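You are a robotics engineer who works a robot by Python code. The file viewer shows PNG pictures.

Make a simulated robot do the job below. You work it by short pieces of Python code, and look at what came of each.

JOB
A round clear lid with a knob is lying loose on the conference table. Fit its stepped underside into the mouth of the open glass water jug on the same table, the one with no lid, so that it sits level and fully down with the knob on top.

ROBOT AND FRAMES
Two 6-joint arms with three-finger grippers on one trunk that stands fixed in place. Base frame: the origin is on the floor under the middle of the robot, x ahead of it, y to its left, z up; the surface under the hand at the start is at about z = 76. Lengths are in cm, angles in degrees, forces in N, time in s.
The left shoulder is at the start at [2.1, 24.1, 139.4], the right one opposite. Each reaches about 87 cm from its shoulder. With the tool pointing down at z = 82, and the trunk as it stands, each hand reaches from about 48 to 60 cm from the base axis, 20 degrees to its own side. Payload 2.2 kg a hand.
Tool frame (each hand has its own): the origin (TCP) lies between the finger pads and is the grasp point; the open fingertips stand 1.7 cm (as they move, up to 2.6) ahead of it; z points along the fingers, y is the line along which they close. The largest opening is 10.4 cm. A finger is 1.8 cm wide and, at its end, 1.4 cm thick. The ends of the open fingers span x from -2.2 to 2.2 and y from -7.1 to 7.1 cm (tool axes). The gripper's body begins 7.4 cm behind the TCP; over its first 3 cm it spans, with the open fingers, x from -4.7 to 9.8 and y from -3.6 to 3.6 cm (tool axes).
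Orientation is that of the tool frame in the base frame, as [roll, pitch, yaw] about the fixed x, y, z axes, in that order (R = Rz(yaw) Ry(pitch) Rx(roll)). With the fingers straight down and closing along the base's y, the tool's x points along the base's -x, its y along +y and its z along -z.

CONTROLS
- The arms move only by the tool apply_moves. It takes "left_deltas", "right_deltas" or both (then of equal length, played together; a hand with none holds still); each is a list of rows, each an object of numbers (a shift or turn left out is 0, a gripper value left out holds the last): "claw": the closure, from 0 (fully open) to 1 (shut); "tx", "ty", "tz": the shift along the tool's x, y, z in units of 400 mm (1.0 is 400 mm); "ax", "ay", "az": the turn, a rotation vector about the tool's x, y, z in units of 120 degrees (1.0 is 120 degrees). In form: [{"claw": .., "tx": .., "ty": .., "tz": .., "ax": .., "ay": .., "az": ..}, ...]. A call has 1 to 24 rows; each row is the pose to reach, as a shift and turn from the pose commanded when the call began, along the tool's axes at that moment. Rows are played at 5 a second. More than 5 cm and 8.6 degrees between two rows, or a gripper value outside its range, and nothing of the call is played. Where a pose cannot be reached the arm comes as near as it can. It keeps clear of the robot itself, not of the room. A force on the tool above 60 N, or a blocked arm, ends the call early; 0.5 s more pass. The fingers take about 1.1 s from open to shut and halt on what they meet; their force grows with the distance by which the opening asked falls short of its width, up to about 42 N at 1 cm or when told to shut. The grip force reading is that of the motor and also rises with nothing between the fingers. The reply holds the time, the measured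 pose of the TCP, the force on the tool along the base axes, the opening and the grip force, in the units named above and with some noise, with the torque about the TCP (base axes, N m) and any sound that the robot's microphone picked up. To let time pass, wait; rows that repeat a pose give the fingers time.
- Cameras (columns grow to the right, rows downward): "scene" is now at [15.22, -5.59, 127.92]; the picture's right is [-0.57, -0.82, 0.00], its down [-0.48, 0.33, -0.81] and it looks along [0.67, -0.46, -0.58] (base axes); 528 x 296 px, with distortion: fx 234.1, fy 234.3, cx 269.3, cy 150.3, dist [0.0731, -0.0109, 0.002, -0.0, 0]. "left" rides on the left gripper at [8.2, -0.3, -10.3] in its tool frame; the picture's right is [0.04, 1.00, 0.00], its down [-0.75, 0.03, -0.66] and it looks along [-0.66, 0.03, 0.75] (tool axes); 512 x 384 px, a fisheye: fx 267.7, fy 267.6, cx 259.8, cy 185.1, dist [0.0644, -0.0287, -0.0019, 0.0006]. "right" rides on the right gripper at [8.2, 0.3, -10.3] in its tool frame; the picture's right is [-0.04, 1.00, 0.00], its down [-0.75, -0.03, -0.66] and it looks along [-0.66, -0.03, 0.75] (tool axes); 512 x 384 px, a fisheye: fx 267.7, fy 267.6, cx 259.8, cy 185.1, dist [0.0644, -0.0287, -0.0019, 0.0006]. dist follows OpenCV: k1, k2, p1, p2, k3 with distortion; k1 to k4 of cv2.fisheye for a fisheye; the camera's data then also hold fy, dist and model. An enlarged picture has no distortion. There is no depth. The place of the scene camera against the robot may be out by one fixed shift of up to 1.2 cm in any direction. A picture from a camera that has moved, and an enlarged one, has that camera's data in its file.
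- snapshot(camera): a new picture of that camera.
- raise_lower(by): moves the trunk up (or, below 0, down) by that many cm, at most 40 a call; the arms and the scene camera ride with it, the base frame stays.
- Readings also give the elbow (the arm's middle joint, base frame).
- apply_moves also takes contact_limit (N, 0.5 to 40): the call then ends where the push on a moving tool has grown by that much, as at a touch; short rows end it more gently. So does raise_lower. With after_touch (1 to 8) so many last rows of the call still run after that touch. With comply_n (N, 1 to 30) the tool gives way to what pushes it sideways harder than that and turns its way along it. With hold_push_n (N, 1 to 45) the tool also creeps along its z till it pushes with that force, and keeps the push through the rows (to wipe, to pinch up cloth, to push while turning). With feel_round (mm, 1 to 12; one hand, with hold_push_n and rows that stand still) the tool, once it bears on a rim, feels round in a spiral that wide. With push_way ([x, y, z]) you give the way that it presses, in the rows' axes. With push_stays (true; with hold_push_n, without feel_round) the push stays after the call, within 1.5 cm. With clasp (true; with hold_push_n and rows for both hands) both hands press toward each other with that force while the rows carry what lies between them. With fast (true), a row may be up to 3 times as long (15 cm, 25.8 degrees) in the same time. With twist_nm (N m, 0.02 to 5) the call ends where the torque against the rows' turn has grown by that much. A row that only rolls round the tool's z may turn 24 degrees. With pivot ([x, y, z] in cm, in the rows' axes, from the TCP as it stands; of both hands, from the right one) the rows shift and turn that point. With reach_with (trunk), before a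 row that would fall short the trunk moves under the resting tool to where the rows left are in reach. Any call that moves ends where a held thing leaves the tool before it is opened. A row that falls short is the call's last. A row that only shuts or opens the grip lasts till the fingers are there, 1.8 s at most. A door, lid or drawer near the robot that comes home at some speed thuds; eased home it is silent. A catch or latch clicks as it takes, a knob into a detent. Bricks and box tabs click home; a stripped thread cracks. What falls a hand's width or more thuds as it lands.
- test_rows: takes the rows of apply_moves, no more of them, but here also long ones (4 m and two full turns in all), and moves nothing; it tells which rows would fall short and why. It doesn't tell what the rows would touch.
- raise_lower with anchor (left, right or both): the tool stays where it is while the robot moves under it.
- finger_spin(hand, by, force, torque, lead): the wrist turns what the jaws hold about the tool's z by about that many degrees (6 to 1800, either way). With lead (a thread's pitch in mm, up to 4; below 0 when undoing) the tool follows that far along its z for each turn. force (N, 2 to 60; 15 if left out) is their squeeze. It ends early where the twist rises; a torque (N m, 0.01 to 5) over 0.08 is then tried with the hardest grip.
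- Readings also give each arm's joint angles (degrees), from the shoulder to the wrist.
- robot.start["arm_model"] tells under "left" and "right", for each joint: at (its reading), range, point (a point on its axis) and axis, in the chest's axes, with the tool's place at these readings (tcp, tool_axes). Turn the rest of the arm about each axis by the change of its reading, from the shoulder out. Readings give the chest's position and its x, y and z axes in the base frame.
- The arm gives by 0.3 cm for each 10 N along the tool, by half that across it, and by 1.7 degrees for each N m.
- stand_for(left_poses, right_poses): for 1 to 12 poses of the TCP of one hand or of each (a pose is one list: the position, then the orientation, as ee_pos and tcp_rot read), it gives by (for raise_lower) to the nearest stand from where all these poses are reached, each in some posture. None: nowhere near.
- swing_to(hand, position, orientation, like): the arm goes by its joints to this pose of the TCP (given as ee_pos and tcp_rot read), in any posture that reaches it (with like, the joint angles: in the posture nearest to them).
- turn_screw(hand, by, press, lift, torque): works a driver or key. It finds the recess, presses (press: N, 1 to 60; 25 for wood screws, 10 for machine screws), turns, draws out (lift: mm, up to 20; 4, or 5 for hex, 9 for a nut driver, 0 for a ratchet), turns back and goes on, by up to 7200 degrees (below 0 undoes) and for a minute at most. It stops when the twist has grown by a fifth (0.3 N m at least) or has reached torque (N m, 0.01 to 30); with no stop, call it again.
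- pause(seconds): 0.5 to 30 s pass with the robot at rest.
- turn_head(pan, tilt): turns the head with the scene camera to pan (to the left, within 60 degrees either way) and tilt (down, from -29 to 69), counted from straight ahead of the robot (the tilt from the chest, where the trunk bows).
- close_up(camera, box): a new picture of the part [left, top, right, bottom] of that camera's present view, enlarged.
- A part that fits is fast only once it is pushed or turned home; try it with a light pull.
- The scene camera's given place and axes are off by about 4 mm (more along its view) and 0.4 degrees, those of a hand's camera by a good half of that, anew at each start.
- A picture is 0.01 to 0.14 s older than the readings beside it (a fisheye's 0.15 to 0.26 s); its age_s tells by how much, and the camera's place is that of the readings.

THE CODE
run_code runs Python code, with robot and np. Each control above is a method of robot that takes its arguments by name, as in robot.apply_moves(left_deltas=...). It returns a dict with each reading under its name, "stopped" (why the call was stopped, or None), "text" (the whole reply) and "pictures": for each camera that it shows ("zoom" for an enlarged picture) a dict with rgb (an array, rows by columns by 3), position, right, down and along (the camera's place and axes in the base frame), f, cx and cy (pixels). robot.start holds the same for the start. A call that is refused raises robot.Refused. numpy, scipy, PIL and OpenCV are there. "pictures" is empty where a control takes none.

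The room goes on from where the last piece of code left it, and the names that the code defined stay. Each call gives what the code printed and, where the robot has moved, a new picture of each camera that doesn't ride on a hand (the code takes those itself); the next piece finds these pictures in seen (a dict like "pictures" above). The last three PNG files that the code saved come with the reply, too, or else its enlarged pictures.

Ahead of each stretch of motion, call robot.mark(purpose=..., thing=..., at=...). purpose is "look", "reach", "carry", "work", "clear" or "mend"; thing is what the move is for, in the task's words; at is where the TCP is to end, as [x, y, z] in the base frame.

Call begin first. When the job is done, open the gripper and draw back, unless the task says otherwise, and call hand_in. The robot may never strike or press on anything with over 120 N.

Request:
begin()

```text
The code runs in /workdir/runs/start0.
clock: 0.0
left_ee_pos: [50.09, 23.92, 98.76]
left_tcp_rot: [180.0, 0.0, -179.9]
left_ft_force: [0.1, -0.5, -0.6]
left_moment: [-0.03, -0.01, -0.01]
left_gripper_width: 10.42
left_finger_force: 0.0
left_joint angles: [26.2, 0.0, 0.0, 88.1, 0.0, -114.0, 0.0]
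left_elbow: [19.97, 24.08, 109.57]
right_ee_pos: [26.3, -37.1, 105.63]
right_tcp_rot: [-180.0, 0.0, 180.0]
right_ft_force: [0.3, 0.4, -0.1]
right_moment: [0.01, 0.0, -0.03]
right_gripper_width: 10.39
right_finger_force: 0.0
right_joint angles: [-20.0, 75.4, 0.0, 136.7, 65.4, -86.2, 44.9]
right_elbow: [2.07, -57.15, 130.34]
trunk travel left (down, up): [-58.6, 15.6]
chest position: [0.23, 0.08, 139.44]
chest axes: [[1.0, 0.0, -0.006], [0.0, 1.0, 0.0001], [0.006, -0.0001, 1.0]]
head pan, tilt: [-34.4, 35.4]
at 0 s; pictures: scene
```

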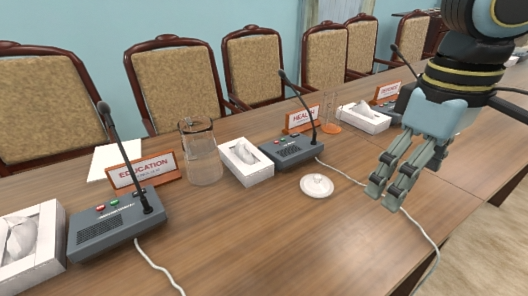

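```python
from PIL import Image
import cv2, json
def save(p,name,scale=1):
    im=Image.fromarray(np.asarray(p['rgb']).astype(np.uint8))
    if scale!=1: im=im.resize((int(im.width*scale),int(im.height*scale)),Image.LANCZOS)
    im.save(name)
def info(p): return {k:(v if k!='rgb' else np.asarray(v).shape) for k,v in p.items()}
print({k:v for k,v in robot.start.items() if k not in('pictures','text')})
s0=robot.snapshot(camera='scene')['pictures']['scene']; print(info(s0))
zj=robot.close_up(camera='scene',box=[160,105,250,195])['pictures']['zoom']; print(info(zj))
zl=robot.close_up(camera='scene',box=[285,160,350,210])['pictures']['zoom']; print(info(zl))
save(s0,'a.png',2.5);save(zj,'b.png');save(zl,'c.png')
```

```text
{'stopped': None, 'clock': 0.0, 'left_ee_pos': [50.09, 23.92, 98.76], 'left_tcp_rot': [180.0, 0.0, -179.9], 'left_ft_force': [0.1, -0.5, -0.6], 'left_moment': [-0.03, -0.01, -0.01], 'left_gripper_width': 10.42, 'left_finger_force': 0.0, 'left_joint angles': [26.2, 0.0, 0.0, 88.1, 0.0, -114.0, 0.0], 'left_elbow': [19.97, 24.08, 109.57], 'right_ee_pos': [26.3, -37.1, 105.63], 'right_tcp_rot': [-180.0, 0.0, 180.0], 'right_ft_force': [0.3, 0.4, -0.1], 'right_moment': [0.01, 0.0, -0.03], 'right_gripper_width': 10.39, 'right_finger_force': 0.0, 'right_joint angles': [-20.0, 75.4, 0.0, 136.7, 65.4, -86.2, 44.9], 'right_elbow': [2.07, -57.15, 130.34], 'trunk travel left (down, up)': [-58.6, 15.6], 'chest position': [0.23, 0.08, 139.44], 'chest axes': [[1.0, 0.0, -0.006], [0.0, 1.0, 0.0001], [0.006, -0.0001, 1.0]], 'head pan, tilt': [-34.4, 35.4], 'arm_model': {'left': {'at': [26.24, 0.0, 0.0, 88.14, 0.0, -114.05, 0.0], 'range': [[-66.0, 170.0], [-23.0, 147.0], [0.0, 0.0], [2.0, 144.0], [-164.0, 164.0], [-115.0, 115.0], [-172.0, 172.0]], 'point': [[1.96, 17.04, 0.02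], [1.96, 24.14, 0.02], [6.51, 24.13, -9.21], [19.87, 24.13, -29.41], [30.36, 24.13, -28.0], [49.98, 24.13, -19.1], [50.01, 24.13, -24.6]], 'axis': [[0.0, -1.0, 0.0001], [0.8968, 0.0001, 0.4423], [0.0, 0.0, 0.0], [0.0, -1.0, 0.0001], [-0.9108, 0.0, -0.4129], [0.0, -1.0, 0.0001], [-0.006, 0.0001, 1.0]], 'slides': [False, False, False, False, False, False, False], 'tcp': [50.1, 24.13, -40.32], 'tool_axes': [[-1.0, 0.0, -0.006], [0.0, 1.0, -0.0001], [0.006, -0.0001, -1.0]]}, 'right': {'at': [-20.02, 75.44, 0.0, 136.74, 65.44, -86.18, 44.94], 'range': [[-66.0, 170.0], [-23.0, 147.0], [0.0, 0.0], [2.0, 144.0], [-164.0, 164.0], [-115.0, 115.0], [-172.0, 172.0]], 'point': [[1.96, -17.0, 0.03], [1.96, -24.1, 0.03], [1.07, -34.07, -2.4], [1.87, -57.32, -9.12], [10.93, -52.19, -11.0], [26.15, -37.01, -12.35], [26.19, -37.01, -17.85]], 'axis': [[0.0, -1.0, 0.0001], [-0.9397, 0.0, 0.3421], [0.0, 0.0, 0.0], [0.3311, -0.2514, 0.9095], [0.7066, 0.7048, -0.0624], [0.7064, -0.7078, 0.0042], [0.0059, 0.0, -1.0]], 'slides': [False, False, False, False, False, False, False], 'tcp': [26.28, -37.01, -33.56], 'tool_axes': [[-1.0, 0.0, -0.0059], [0.0, 1.0, 0.0], [0.0059, 0.0, -1.0]]}}}
{'position': array([ 15.22,  -5.59, 127.92]), 'right': array([-5.653e-01, -8.249e-01,  1.000e-04]), 'down': array([-0.4783,  0.3278, -0.8147]), 'along': array([ 0.672 , -0.4606, -0.5799]), 'f': 234.1, 'cx': 269.3, 'cy': 150.3, 'fy': 234.3, 'dist': array([ 0.0731, -0.0109,  0.002 , -0.    ,  0.    ]), 'model': 'radial', 'age_s': 0.044, 'rgb': (296, 528, 3)}
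{'position': array([ 15.22,  -5.59, 127.92]), 'right': array([-5.653e-01, -8.249e-01,  1.000e-04]), 'down': array([-0.4783,  0.3278, -0.8147]), 'along': array([ 0.672 , -0.4606, -0.5799]), 'f': 773.5, 'cx': 473.6, 'cy': 149.2, 'age_s': 0.044, 'rgb': (296, 528, 3)}
{'position': array([ 15.22,  -5.59, 127.92]), 'right': array([-5.653e-01, -8.249e-01,  1.000e-04]), 'down': array([-0.4783,  0.3278, -0.8147]), 'along': array([ 0.672 , -0.4606, -0.5799]), 'f': 1396.5, 'cx': -21.3, 'cy': -57.2, 'age_s': 0.044, 'rgb': (296, 528, 3)}
at 0 s; pictures: a.png, b.png, c.png
```

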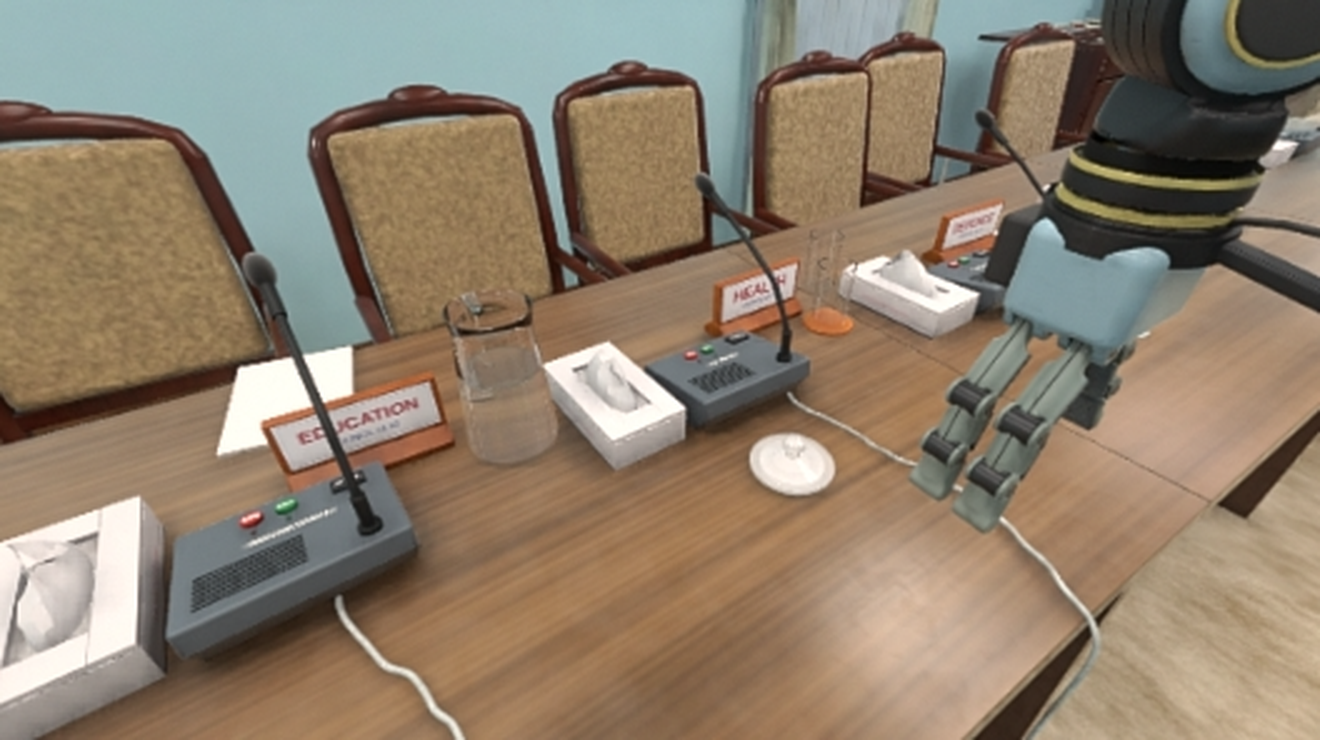

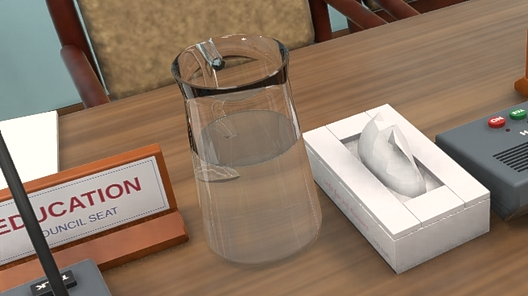

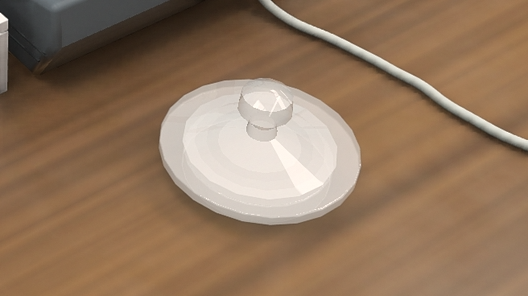

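```python
r0=robot.snapshot(camera='right')['pictures']['right']; print(info(r0))
l0=robot.snapshot(camera='left')['pictures']['left']; print(info(l0))
zr=robot.close_up(camera='scene',box=[170,108,222,140])['pictures']['zoom']; print(info(zr))
save(r0,'a.png',2);save(l0,'b.png',2);save(zr,'c.png',2.5)
```

```text
{'position': array([ 18.08, -36.68, 116.13]), 'right': array([0.0396, 0.9992, 0.0012]), 'down': array([ 0.7536, -0.0307,  0.6565]), 'along': array([ 0.6561, -0.0251, -0.7542]), 'f': 267.7, 'cx': 259.8, 'cy': 185.1, 'fy': 267.6, 'dist': array([ 0.0644, -0.0287, -0.0019,  0.0006]), 'model': 'fisheye', 'age_s': 0.236, 'rgb': (384, 512, 3)}
{'position': array([ 41.75,  23.77, 109.13]), 'right': array([-4.030e-02,  9.992e-01, -4.000e-04]), 'down': array([0.7539, 0.0306, 0.6562]), 'along': array([ 0.6558,  0.0261, -0.7546]), 'f': 267.7, 'cx': 259.8, 'cy': 185.1, 'fy': 267.6, 'dist': array([ 0.0644, -0.0287, -0.0019,  0.0006]), 'model': 'fisheye', 'age_s': 0.186, 'rgb': (384, 512, 3)}
{'position': array([ 15.22,  -5.59, 127.92]), 'right': array([-5.653e-01, -8.249e-01,  1.000e-04]), 'down': array([-0.4783,  0.3278, -0.8147]), 'along': array([ 0.672 , -0.4606, -0.5799]), 'f': 2171.6, 'cx': 937.3, 'cy': 390.9, 'age_s': 0.044, 'rgb': (296, 528, 3)}
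at 0 s; pictures: a.png, b.png, c.png
```

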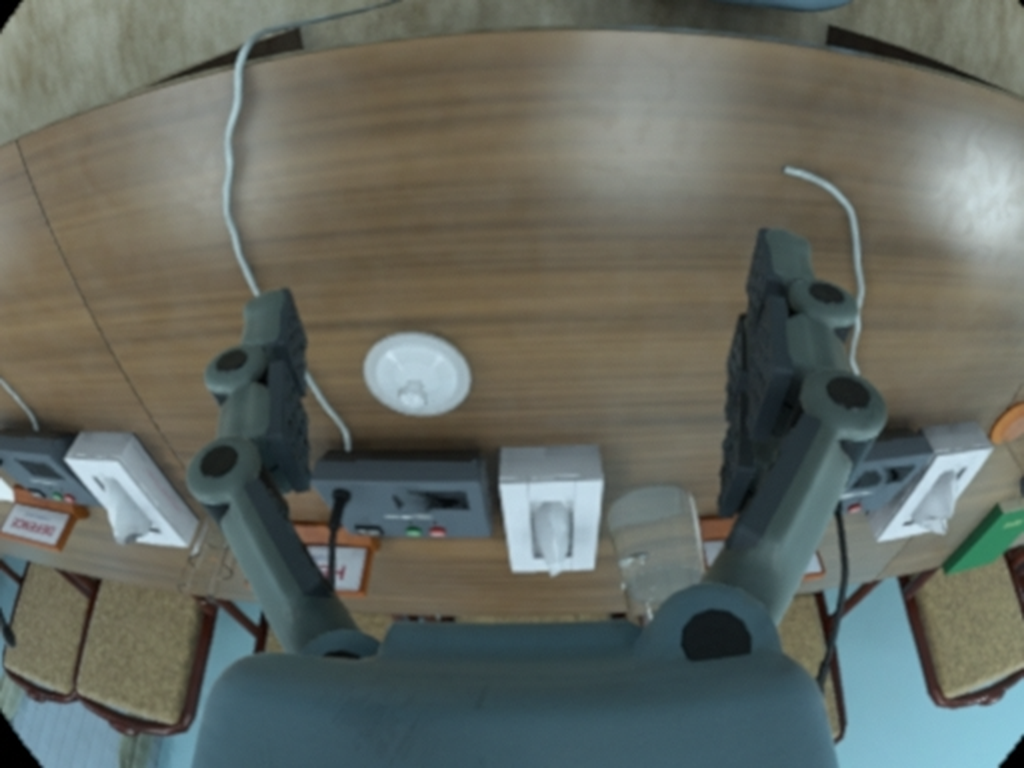

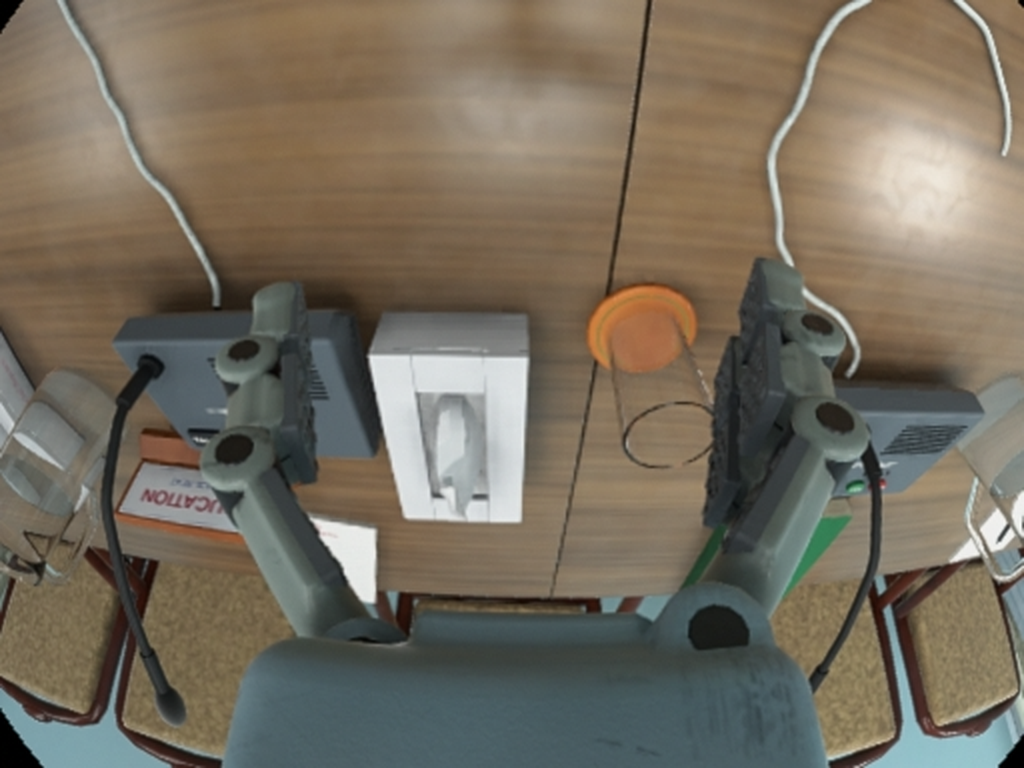

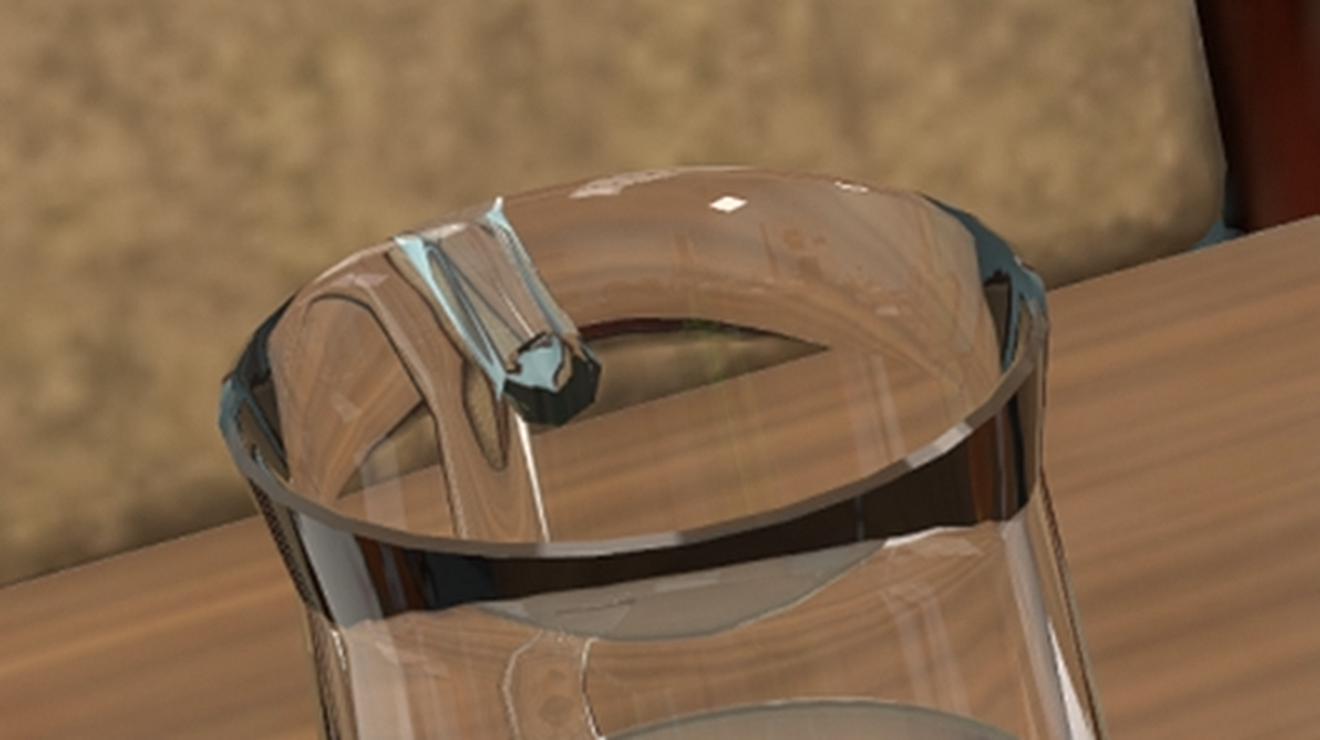

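```python
def ray(p,u,v):
    fy=p.get('fy',p['f'])
    K=np.array([[p['f'],0,p['cx']],[0,fy,p['cy']],[0,0,1.]])
    pt=np.array([[[u,v]]],float)
    m=p.get('model')
    if m=='fisheye': x,y=cv2.fisheye.undistortPoints(pt,K,np.array(p['dist'],float).reshape(4,1))[0,0]
    elif m=='radial': x,y=cv2.undistortPoints(pt,K,np.array(p['dist'],float))[0,0]
    else: x,y=(u-p['cx'])/p['f'],(v-p['cy'])/fy
    d=x*np.array(p['right'])+y*np.array(p['down'])+np.array(p['along'])
    return np.array(p['position'],float),d/np.linalg.norm(d)
def proj(p,P):
    P=np.atleast_2d(np.array(P,float))-np.array(p['position'])
    Rm=np.array([p['right'],p['down'],p['along']],float)
    C=P@Rm.T
    fy=p.get('fy',p['f'])
    x,y=C[:,0]/C[:,2],C[:,1]/C[:,2]
    m=p.get('model')
    if m=='fisheye':
        r=np.hypot(C[:,0],C[:,1]);th=np.arctan2(r,C[:,2]);k=p['dist']
        td=th*(1+k[0]*th**2+k[1]*th**4+k[2]*th**6+k[3]*th**8)
        x,y=C[:,0]/r*td,C[:,1]/r*td
    elif m=='radial':
        k1,k2,p1,p2,k3=p['dist'];r2=x*x+y*y;g=1+k1*r2+k2*r2*r2+k3*r2**3
        x,y=x*g+2*p1*x*y+p2*(r2+2*x*x),y*g+p1*(r2+2*y*y)+2*p2*x*y
    return np.c_[p['f']*x+p['cx'],fy*y+p['cy']]
def onz(p,u,v,z):
    o,d=ray(p,u,v);return o+d*(z-o[2])/d[2]
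def tri(rs):
    A=np.zeros((3,3));b=np.zeros(3)
    for o,d in rs:
        M=np.eye(3)-np.outer(d,d);A+=M;b+=M@o
    X=np.linalg.solve(A,b)
    return X,[np.linalg.norm(np.cross(X-o,d)) for o,d in rs]
np.set_printoptions(precision=2,suppress=True)
rl=robot.close_up(camera='right',box=[168,157,250,218])['pictures']['zoom']; print(info(rl))
lj=robot.close_up(camera='left',box=[0,175,110,305])['pictures']['zoom']; print(info(lj))
rj=robot.close_up(camera='right',box=[280,230,380,320])['pictures']['zoom']; print(info(rj))
save(rl,'a.png',2);save(lj,'b.png',2);save(rj,'c.png',2)
print(tri([ray(zl,265,98),ray(r0,206,198)]))
```

```text
{'position': array([ 18.08, -36.68, 116.13]), 'right': array([0.04, 1.  , 0.  ]), 'down': array([ 0.75, -0.03,  0.66]), 'along': array([ 0.66, -0.03, -0.75]), 'f': 1603.4, 'cx': 570.6, 'cy': 240.7, 'age_s': 0.236, 'rgb': (512, 512, 3)}
{'position': array([ 41.75,  23.77, 109.13]), 'right': array([-0.04,  1.  , -0.  ]), 'down': array([0.75, 0.03, 0.66]), 'along': array([ 0.66,  0.03, -0.75]), 'f': 563.2, 'cx': 857.4, 'cy': 72.8, 'age_s': 0.186, 'rgb': (512, 512, 3)}
{'position': array([ 18.08, -36.68, 116.13]), 'right': array([0.04, 1.  , 0.  ]), 'down': array([ 0.75, -0.03,  0.66]), 'along': array([ 0.66, -0.03, -0.75]), 'f': 1163.1, 'cx': -88.8, 'cy': -179.9, 'age_s': 0.236, 'rgb': (512, 512, 3)}
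(array([ 51.18, -47.78,  80.64]), [np.float64(0.4071094498301579), np.float64(0.4071094498301339)])
at 0 s; pictures: a.png, b.png, c.png
```

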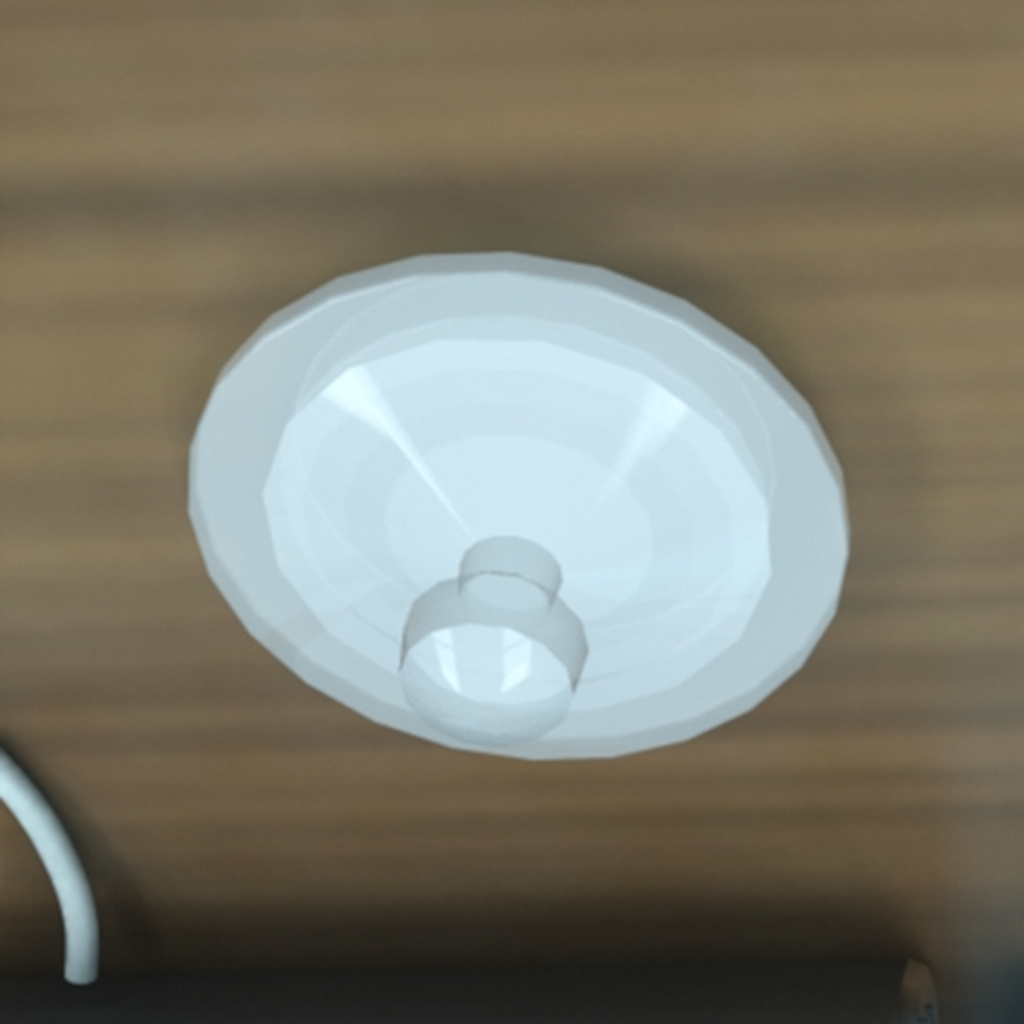

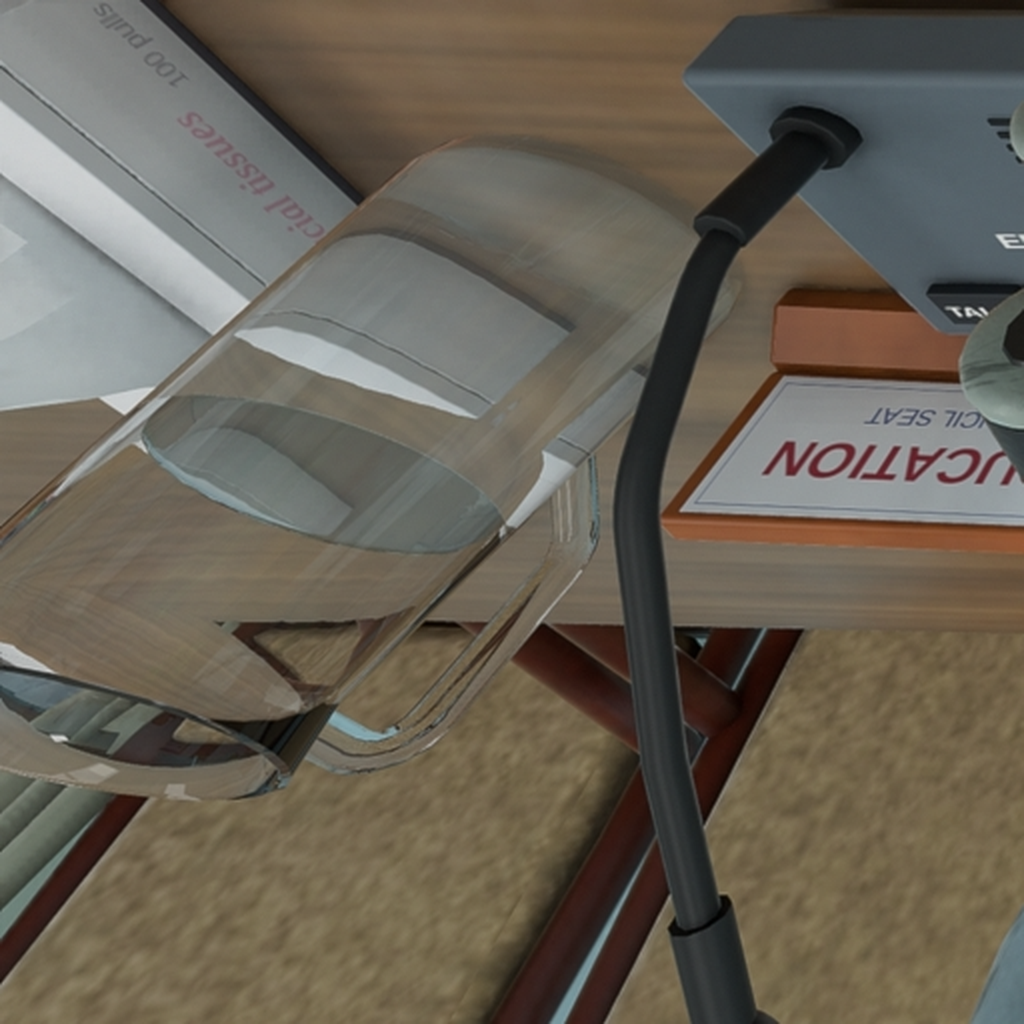

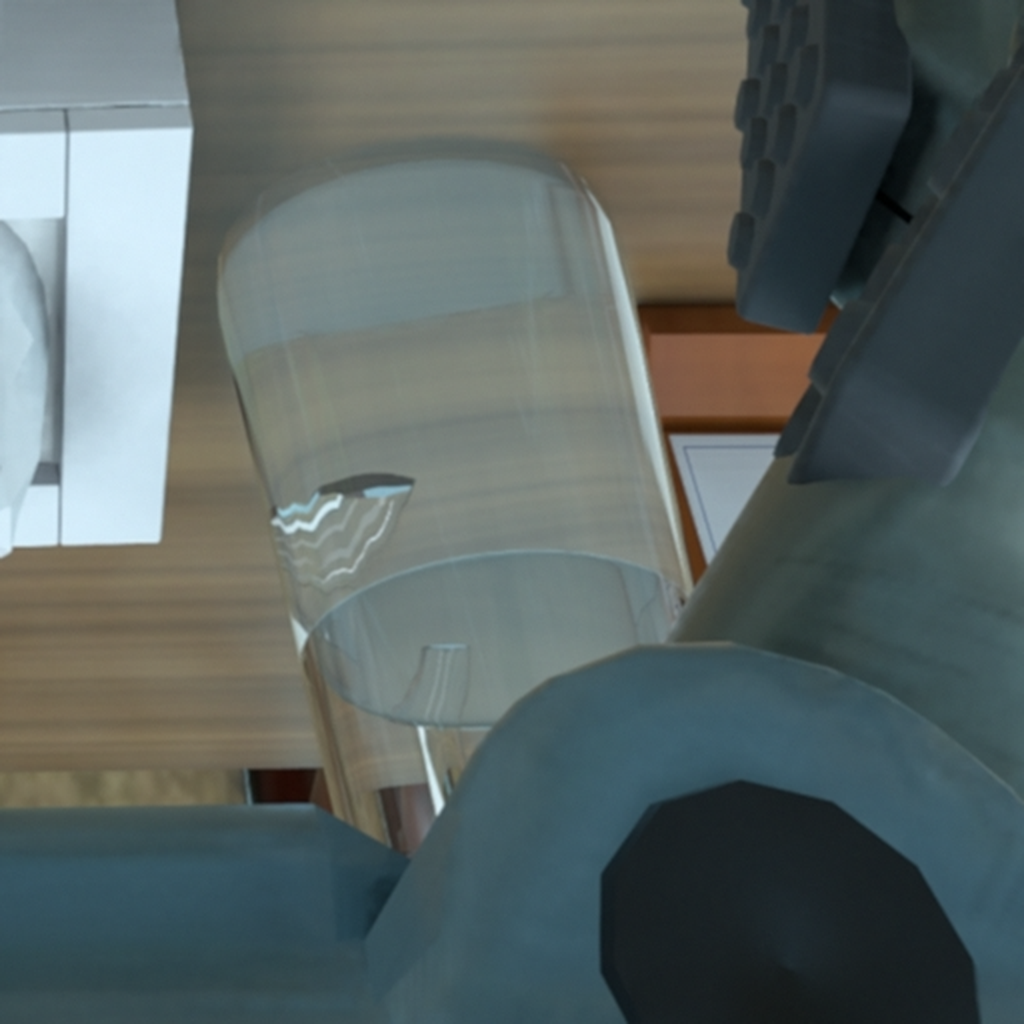

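```python
zl2=robot.close_up(camera='scene',box=[295,170,339,202])['pictures']['zoom']; print(info(zl2))
lj2=robot.close_up(camera='left',box=[0,255,55,305])['pictures']['zoom']; print(info(lj2))
lo=robot.close_up(camera='left',box=[440,170,512,320])['pictures']['zoom']; print(info(lo))
save(zl2,'a.png',2.5);save(lj2,'b.png',2);save(lo,'c.png',1.5)
```

```text
{'position': array([ 15.22,  -5.59, 127.92]), 'right': array([-0.57, -0.82,  0.  ]), 'down': array([-0.48,  0.33, -0.81]), 'along': array([ 0.67, -0.46, -0.58]), 'f': 2177.1, 'cx': -176.7, 'cy': -181.2, 'age_s': 0.044, 'rgb': (296, 528, 3)}
{'position': array([ 41.75,  23.77, 109.13]), 'right': array([-0.04,  1.  , -0.  ]), 'down': array([0.75, 0.03, 0.66]), 'along': array([ 0.66,  0.03, -0.75]), 'f': 889.4, 'cx': 1354.2, 'cy': -200.8, 'age_s': 0.186, 'rgb': (512, 512, 3)}
{'position': array([ 41.75,  23.77, 109.13]), 'right': array([-0.04,  1.  , -0.  ]), 'down': array([0.75, 0.03, 0.66]), 'along': array([ 0.66,  0.03, -0.75]), 'f': 589.8, 'cx': -408.2, 'cy': 45.5, 'age_s': 0.186, 'rgb': (512, 512, 3)}
at 0 s; pictures: a.png, b.png, c.png
```

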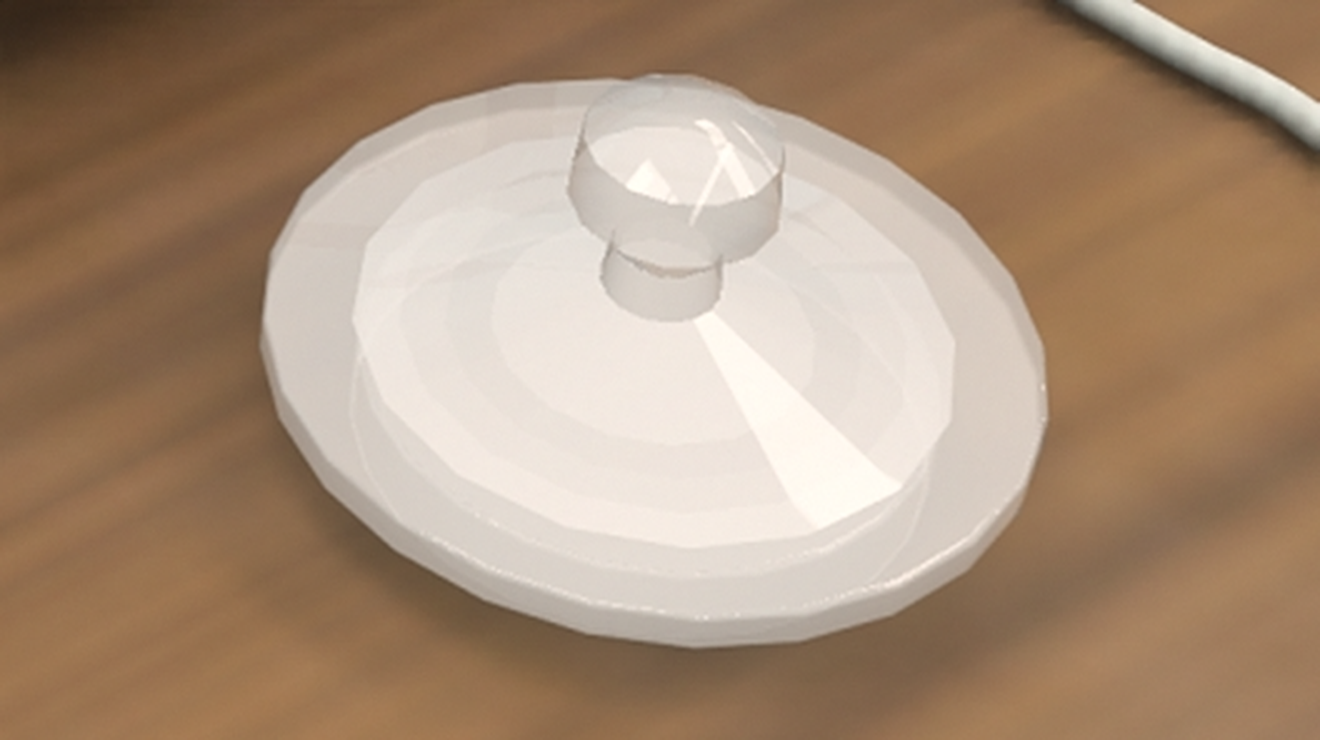

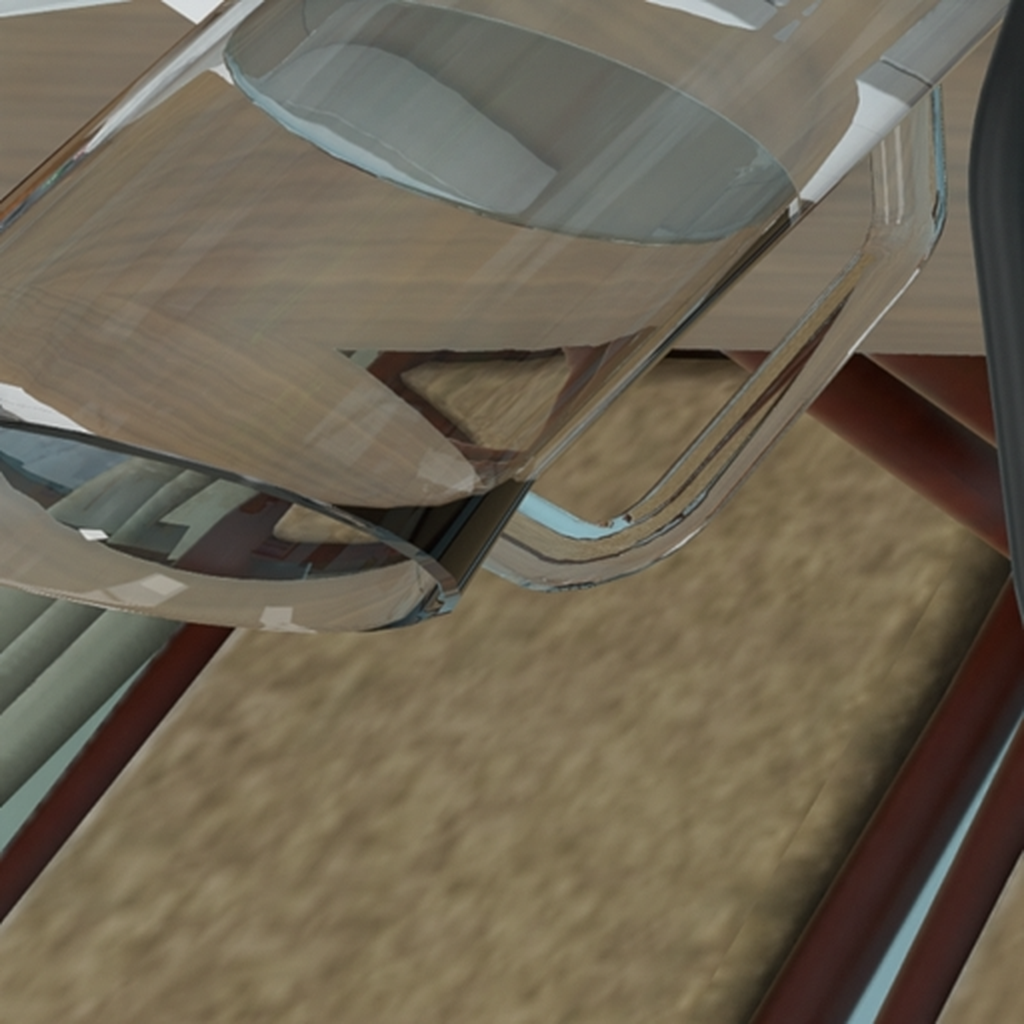

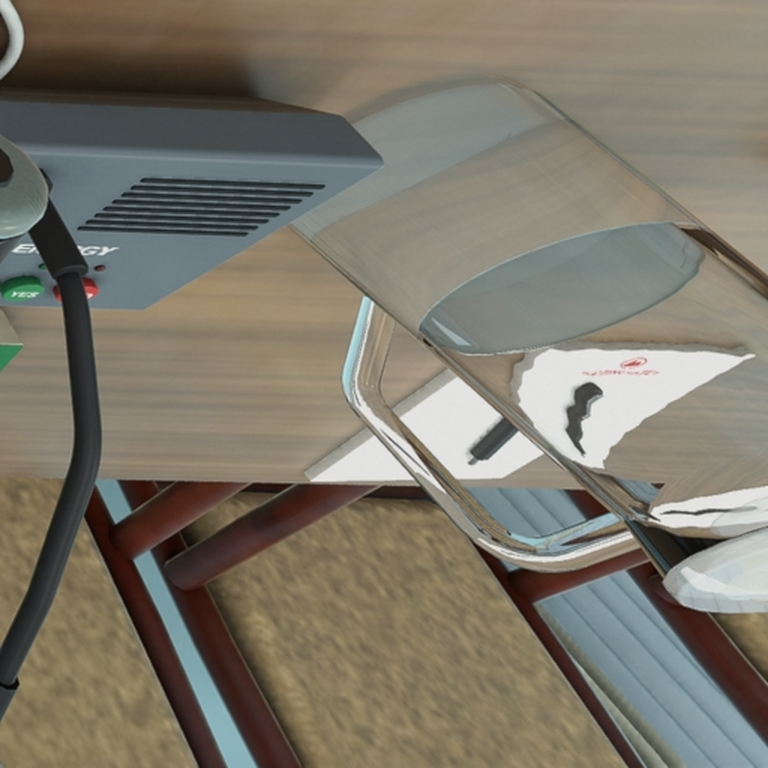

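```python
from scipy.optimize import least_squares
def S(pts,s): return (np.array(pts,float)+0.5)/s-0.5
def fitc(obs,x0,fixz=None):
    def res(x):
        z=x[2] if fixz is None else fixz
        out=[]
        t=np.linspace(0,2*np.pi,1441)
        C=np.c_[x[0]+x[3]*np.cos(t),x[1]+x[3]*np.sin(t),np.full_like(t,z)]
        for p,pts in obs:
            uv=proj(p,C); dist=np.linalg.norm(np.array([x[0],x[1],z])-p['position'])
            for q in pts:
                d=np.linalg.norm(uv-q,axis=1);i=min(np.argmin(d),len(t)-2)
                tt=uv[i+1]-uv[i];tt/=np.linalg.norm(tt)
                out.append((tt[0]*(q-uv[i])[1]-tt[1]*(q-uv[i])[0])/p['f']*dist)
        return np.array(out)
    r=least_squares(res,x0,diff_step=1e-5)
    x=r.x.copy()
    if fixz is not None:x[2]=fixz
    return x,float(np.sqrt(np.mean(r.fun**2)))
rim_s=S([(220,415),(226,378),(290,296),(350,256),(420,230),(500,203),(600,177),(700,166),(800,171),(920,191),(1000,240),(1044,290),(1046,325),(1015,395),(970,437),(910,472),(820,507),(730,537),(640,552),(550,557),(450,553),(370,540),(300,512),(245,470)],2.5)
rim_l=S([(0,418),(100,436),(200,466),(300,497),(400,541),(445,572),(459,600),(440,615),(380,629),(300,632),(200,622),(100,607),(0,583)],2)
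print('rim',fitc([(zr,rim_s),(lj2,rim_l)],[70,-22,95,4.5]))
for z in (93,94,95,96,97): print(z,fitc([(zr,rim_s)],[70,-22,95,4.5],z),fitc([(lj2,rim_l)],[70,-22,95,4.5],z))
lid_s=S([(270,262),(302,192),(352,142),(427,105),(515,83),(610,78),(800,117),(885,158),(960,212),(1015,282),(1043,355),(1040,425),(1018,490),(975,545),(895,587),(800,611),(700,617),(590,603),(490,570),(405,528),(330,465),(280,395),(265,325)],2.5)
lid_r=S([(190,510),(193,450),(220,385),(270,333),(340,295),(420,275),(510,272),(600,286),(685,318),(758,366),(812,425),(843,490),(848,550),(836,612),(802,668),(750,710),(690,739),(615,756),(535,759),(375,721),(305,684),(250,635),(210,575)],2)
print('lid',fitc([(zl2,lid_s),(rl,lid_r)],[51,-48,78,4.5]))
for z in (77,77.5,78,78.5): print(z,fitc([(zl2,lid_s)],[51,-48,78,4.5],z),fitc([(rl,lid_r)],[51,-48,78,4.5],z))
kn_s=S([(582,130),(595,100),(630,80),(670,74),(720,85),(765,115),(785,155),(775,182),(745,198),(700,205),(650,199),(610,178),(590,155)],2.5)
kn_r=S([(401,670),(412,645),(440,628),(480,623),(520,631),(555,655),(574,690),(565,720),(535,740),(495,745),(450,735),(415,705)],2)
print('knob',fitc([(zl2,kn_s),(rl,kn_r)],[51,-48,80,1.2]))
for z in (80,80.5,81,81.5): print(z,fitc([(zl2,kn_s)],[51,-48,80,1.2],z),fitc([(rl,kn_r)],[51,-48,80,1.2],z))
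# mics
print('mic edu tip',tri([ray(s0,258/2.5,268/2.5),ray(l0,172/2,706/2)]))
print('mic edu base',tri([ray(s0,370/2.5,525/2.5),ray(l0,150/2,366/2)]))
print('mic health base',tri([ray(s0,785/2.5,357/2.5),ray(r0,341/2,495/2)]))
print('cable health',tri([ray(s0,790/2.5,395/2.5),ray(r0,348/2,450/2)]))
print('tissue corner',tri([ray(zj,393,236),ray(rj,192/2,124/2)]))
print('tissue far corner',tri([ray(zj,303,133),ray(rj,161/2,542/2)]))
```

```text
rim (array([27.92,  8.09, 97.5 , 52.02]), 0.9013964489156128)
93 (array([15.51, -4.73, 93.  , 66.85]), 0.8777686039967594) (array([41.78, 23.79, 93.  , 70.04]), 0.5730887310652918)
94 (array([15.44, -4.79, 94.  , 64.98]), 0.8526410272535571) (array([41.78, 23.79, 94.  , 65.7 ]), 0.5375593607433148)
95 (array([15.4 , -4.75, 95.  , 63.12]), 0.8274954415594611) (array([41.78, 23.79, 95.  , 61.36]), 0.5020299913467154)
96 (array([ 74.66, -21.33,  96.  ,   4.84]), 0.027455816921068264) (array([41.78, 23.79, 96.  , 57.01]), 0.46650062201636383)
97 (array([ 72.8 , -20.83,  97.  ,   4.69]), 0.02659718378915354) (array([ 74.39, -18.31,  97.  ,   4.67]), 0.041513927096966816)
lid (array([ 51.21, -47.65,  77.79,   5.21]), 0.5117937057194799)
77 (array([ 50.97, -47.86,  77.  ,   5.19]), 0.027537063570036317) (array([ 52.78, -48.17,  77.  ,   5.37]), 0.02208057101316248)
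77.5 (array([ 50.62, -47.44,  77.5 ,   5.14]), 0.02726667940397022) (array([ 52.34, -48.03,  77.5 ,   5.31]), 0.02179940894661674)
78 (array([ 50.27, -47.03,  78.  ,   5.09]), 0.02699753202830162) (array([ 51.89, -47.88,  78.  ,   5.24]), 0.021516771892366452)
78.5 (array([ 49.92, -46.61,  78.5 ,   5.04]), 0.026726101342362828) (array([ 51.45, -47.73,  78.5 ,   5.17]), 0.021234124068567447)
knob (array([ 50.56, -47.26,  81.45,   1.5 ]), 0.4982077548464207)
80 (array([ 51.29, -48.26,  80.  ,   1.31]), 0.01753253533268278) (array([ 53.34, -48.37,  80.  ,   1.35]), 0.020922297300072903)
80.5 (array([ 50.91, -47.82,  80.5 ,   1.29]), 0.0173495400577352) (array([ 52.85, -48.21,  80.5 ,   1.34]), 0.020631251905463464)
81 (array([ 50.54, -47.37,  81.  ,   1.28]), 0.01716673893785582) (array([ 52.36, -48.05,  81.  ,   1.32]), 0.02034178778932283)
81.5 (array([ 50.16, -46.93,  81.5 ,   1.27]), 0.016983703276420656) (array([ 51.87, -47.89,  81.5 ,   1.3 ]), 0.020052270226257513)
mic edu tip (array([ 84.48,  -2.64, 102.04]), [np.float64(0.3576680637228213), np.float64(0.357668063722839)])
mic edu base (array([65.33, -3.37, 81.99]), [np.float64(0.560713366477514), np.float64(0.5607133664775072)])
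mic health base (array([ 63.17, -57.44,  82.94]), [np.float64(0.6601371699909381), np.float64(0.6601371699909369)])
cable health (array([ 61.1 , -57.11,  78.01]), [np.float64(0.895778846101481), np.float64(0.8957788461015117)])
tissue corner (array([ 63.07, -29.44,  81.4 ]), [np.float64(0.6774226072747603), np.float64(0.677422607274718)])
tissue far corner (array([ 81.77, -29.23,  82.16]), [np.float64(0.5820460695717512), np.float64(0.5820460695717491)])
at 0 s; pictures: none, as the robot has not moved
```

```python
from scipy.spatial.transform import Rotation as Rot
def Rof(rpy): return Rot.from_euler('xyz',rpy,degrees=True).as_matrix()
def rpy(Rm): return Rot.from_matrix(Rm).as_euler('xyz',degrees=True)
R0=np.diag([-1.,1,-1])
def Rt(tilt,yaw,spin=0):  # fingers lean forward by tilt toward heading yaw
    return Rot.from_euler('z',yaw,degrees=True).as_matrix()@Rot.from_euler('y',-tilt,degrees=True).as_matrix()@R0@Rot.from_euler('z',spin,degrees=True).as_matrix()
print(Rt(30,0))
for tilt in (0,10,15,20,25,30,35,40,45):
    pj=[75,-20,100]+list(rpy(Rt(tilt,3))); pj2=[75,-20,104]+list(rpy(Rt(tilt,3)))
    pl=[52.2,-48,81.5]+list(rpy(Rt(tilt,-20)))
    out=[]
    for ps in ([pj,pj2],[pl],[pj,pj2,pl]):
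        try:
            r=robot.stand_for(right_poses=[[float(a) for a in p] for p in ps]); out.append(r['text'])
        except Exception as e: out.append(str(e))
    print(tilt,out)
```

```text
[[-0.87  0.    0.5 ]
 [ 0.    1.    0.  ]
 [-0.5   0.   -0.87]]
0 ['by: None', 'by: -30.0', 'by: None']
10 ['by: None', 'by: -20.0', 'by: None']
15 ['by: None', 'by: -20.0', 'by: None']
20 ['by: None', 'by: -20.0', 'by: None']
25 ['by: -30.0', 'by: -20.0', 'by: -30.0']
30 ['by: -30.0', 'by: -10.0', 'by: -30.0']
35 ['by: -30.0', 'by: -10.0', 'by: -30.0']
40 ['by: -30.0', 'by: -10.0', 'by: -30.0']
45 ['by: -30.0', 'by: -10.0', 'by: -30.0']
at 0 s; pictures: scene
```

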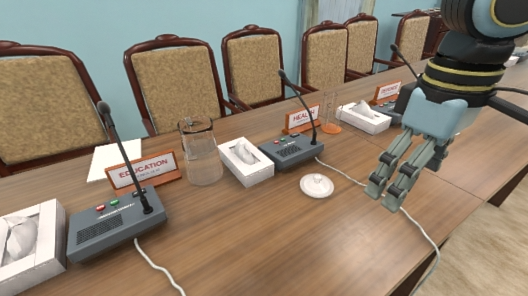

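```python
def mkrow(p0,Ra,p,Rb,claw=None):
    t=Ra.T@(np.array(p,float)-np.array(p0,float))/40.
    a=Rot.from_matrix(Ra.T@Rb).as_rotvec(degrees=True)/120.
    d=dict(tx=float(t[0]),ty=float(t[1]),tz=float(t[2]),ax=float(a[0]),ay=float(a[1]),az=float(a[2]))
    if claw is not None:d['claw']=float(claw)
    return d
pc=np.array(robot.start['right_ee_pos']);Rc=Rof(robot.start['right_tcp_rot'])
for tilt in (0,15,25,30,35,40,45):
    for nm,k,yaw in (('lid',[52.3,-48,80.4],-22),('jug',[75,-20,99.8],3)):
        Rg=Rt(tilt,yaw);p=np.array(k)-1.8*Rg[:,2]
        r=robot.test_rows(right_deltas=[mkrow(pc,Rc,p,Rg)])
        w=p-21.2*Rg[:,2]
        print(tilt,nm,round(np.linalg.norm(w-[2.2,-24,139.45]),1),r['text'])
```

```text
0 lid 66.2 every row is in reach
0 jug 74.8 right hand would fall short: row 1 (row 1: joint 5 at its end (1 is at the shoulder); short by 46.7 cm and 2.0 degrees; no clear posture reaches the last pose from here; with reach_with the robot looks for a place from which the rows are in reach)
15 lid 61.8 every row is in reach
15 jug 69.2 right hand would fall short: row 1 (row 1: joint 5 at its end (1 is at the shoulder); short by 45.2 cm and 14.0 degrees; the last pose is in reach with the trunk moved by -15.0 cm; with reach_with the robot looks for a place from which the rows are in reach)
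25 lid 59.7 every row is in reach
25 jug 65.9 right hand would fall short: row 1 (row 1: joint 5 at its end (1 is at the shoulder); short by 43.7 cm and 22.0 degrees; another posture of the arm reaches the last pose; with reach_with the robot looks for a place from which the rows are in reach)
30 lid 58.9 every row is in reach
30 jug 64.5 right hand would fall short: row 1 (row 1: joint 5 at its end (1 is at the shoulder); short by 42.6 cm and 25.0 degrees; another posture of the arm reaches the last pose; with reach_with the robot looks for a place from which the rows are in reach)
35 lid 58.4 every row is in reach
35 jug 63.2 right hand would fall short: row 1 (row 1: joint 5 at its end (1 is at the shoulder); short by 40.6 cm and 28.0 degrees; another posture of the arm reaches the last pose; with reach_with the robot looks for a place from which the rows are in reach)
40 lid 58.2 every row is in reach
40 jug 62.2 every row is in reach
45 lid 58.1 every row is in reach
45 jug 61.3 every row is in reach
at 0 s; pictures: scene
```

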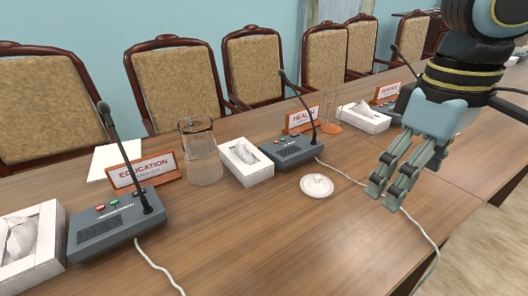

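```python
AM=robot.start['arm_model']['right']
chp=np.array(robot.start['chest position']);chR=np.array(robot.start['chest axes']).T
def fk(q):
    T=np.eye(4);pts=[]
    for i in range(7):
        a=np.array(AM['axis'][i]);p=np.array(AM['point'][i])
        pts.append(chp+chR@(T[:3,:3]@p+T[:3,3]))
        if np.linalg.norm(a)<.5: continue
        Rm=Rot.from_rotvec(a/np.linalg.norm(a)*np.radians(q[i]-AM['at'][i])).as_matrix()
        M=np.eye(4);M[:3,:3]=Rm;M[:3,3]=p-Rm@p;T=T@M
    return chp+chR@(T[:3,:3]@np.array(AM['tcp'])+T[:3,3]),chR@T[:3,:3]@np.array(AM['tool_axes']).T,pts
def ik(p,Rm,q0):
    def f(q):
        a,b,_=fk(q);return np.r_[a-p,20*Rot.from_matrix(b.T@Rm).as_rotvec(),q[2]]
    r=least_squares(f,q0);return r.x,np.linalg.norm(r.fun)
q=np.array(robot.start['right_joint angles']);print(fk(q)[:2])
Rg=Rt(30,0)
kl=np.array([52.3,-48,80.4]);kj=np.array([75,-20,99.8])
wp=[(pc,Rc),(kl-9*Rg[:,2],Rg),(kl-1.7*Rg[:,2],Rg),(kl+[2,2,10]-1.7*Rg[:,2],Rg),(kl+[9,11,20]-1.7*Rg[:,2],Rg),(kj+[-7,-8,5]-1.7*Rg[:,2],Rg),(kj+[0,0,4]-1.7*Rg[:,2],Rg),(kj-1.7*Rg[:,2],Rg)]
for (a,Ra),(b,Rb) in zip(wp[:-1],wp[1:]):
    for s in (.25,.5,.75,1):
        p=a+(b-a)*s;Rm=Ra@Rot.from_rotvec(Rot.from_matrix(Ra.T@Rb).as_rotvec()*s).as_matrix()
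        q,e=ik(p,Rm,q);print(p,q.round(0),round(e,2),fk(q)[2][3])
zf=robot.close_up(camera='scene',box=[350,150,450,220])['pictures']['zoom']
rf1=robot.close_up(camera='right',box=[340,100,450,270])['pictures']['zoom']
rf2=robot.close_up(camera='right',box=[80,130,180,260])['pictures']['zoom']
save(zf,'a.png',2.5);save(rf1,'b.png',2);save(rf2,'c.png',2)
```

```text
(array([ 26.33, -36.95, 105.71]), array([[-1.,  0.,  0.],
       [ 0.,  1., -0.],
       [-0., -0., -1.]]))
[ 31.68 -39.83 101.27] [-16.  60.  -0. 126.  53. -86.  31.] 0.0 [  0.36 -53.89 122.37]
[ 37.05 -42.55  96.91] [-11.  50.   0. 114.  44. -80.  18.] 0.0 [  0.68 -50.25 117.16]
[ 42.42 -45.27  92.55] [ -6.  42.   0. 100.  39. -69.   7.] 0.0 [  2.56 -46.87 113.67]
[ 47.8  -48.    88.19] [  2.  35.   0.  82.  38. -56.  -5.] 0.0 [  6.04 -43.85 111.54]
[ 48.71 -48.    86.61] [  4.  33.   0.  78.  37. -54.  -8.] 0.0 [  7.3  -42.7  110.95]
[ 49.62 -48.    85.03] [  7.  31.   0.  73.  37. -52. -11.] 0.0 [  8.67 -41.63 110.55]
[ 50.54 -48.    83.45] [ 10.  29.   0.  67.  36. -50. -14.] 0.0 [ 10.17 -40.63 110.34]
[ 51.45 -48.    81.87] [ 13.  27.  -0.  61.  36. -47. -18.] 0.0 [ 11.83 -39.7  110.32]
[ 51.95 -47.5   84.37] [ 12.  28.  -0.  66.  35. -52. -14.] 0.0 [ 11.34 -40.2  110.44]
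[ 52.45 -47.    86.87] [ 12.  29.  -0.  71.  34. -55. -11.] 0.0 [ 11.13 -40.68 110.65]
[ 52.95 -46.5   89.37] [ 12.  30.   0.  76.  33. -59.  -8.] 0.0 [ 11.14 -41.12 110.91]
[ 53.45 -46.    91.87] [ 12.  31.  -0.  79.  33. -63.  -6.] 0.0 [ 11.35 -41.52 111.22]
[ 55.2  -43.75  94.37] [ 15.  28.   0.  82.  29. -68.  -4.] 0.0 [ 13.01 -40.22 111.04]
[ 56.95 -41.5   96.87] [ 19.  25.  -0.  84.  26. -73.  -3.] 0.0 [ 14.93 -38.69 111.  ]
[ 58.7  -39.25  99.37] [ 23.  22.   0.  84.  23. -77.  -2.] 0.0 [ 17.04 -36.94 111.18]
[ 60.45 -37.   101.87] [ 27.  19.   0.  84.  19. -81.  -2.] 0.0 [ 19.27 -35.04 111.63]
[ 62.12 -34.75 102.97] [ 30.  15.  -0.  83.  15. -82.  -2.] 0.0 [ 21.13 -32.91 112.08]
[ 63.8  -32.5  104.07] [ 33.  11.   0.  80.  12. -83.  -2.] 0.0 [ 22.92 -30.83 112.79]
[ 65.48 -30.25 105.17] [ 36.   8.  -0.  77.   8. -83.  -2.] 0.0 [ 24.62 -28.85 113.75]
[ 67.15 -28.   106.27] [ 40.   5.   0.  74.   5. -83.  -1.] 0.0 [ 26.25 -26.98 114.96]
[ 68.9  -26.   106.02] [ 43.   2.   0.  68.   2. -80.  -1.] 0.0 [ 27.56 -25.4  116.18]
[ 70.65 -24.   105.77] [ 46.  -0.  -0.  62.  -0. -77.   0.] 0.0 [ 28.89 -24.   117.67]
[ 72.4  -22.   105.52] [ 50.  -2.   0.  54.  -2. -73.   1.] 0.0 [ 30.28 -22.77 119.54]
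[ 74.15 -20.   105.27] [ 55.  -4.   0.  44.  -4. -68.   3.] 0.0 [ 31.81 -21.69 122.  ]
[ 74.15 -20.   104.27] [ 55.  -4.  -0.  42.  -4. -67.   3.] 0.0 [ 31.78 -21.71 121.94]
[ 74.15 -20.   103.27] [ 55.  -4.  -0.  41.  -4. -65.   3.] 0.0 [ 31.77 -21.73 121.93]
[ 74.15 -20.   102.27] [ 55.  -4.  -0.  39.  -4. -63.   3.] 0.0 [ 31.8  -21.75 121.98]
[ 74.15 -20.   101.27] [ 55.  -4.   0.  36.  -4. -61.   3.] 0.0 [ 31.87 -21.78 122.09]
at 0 s; pictures: a.png, b.png, c.png
```

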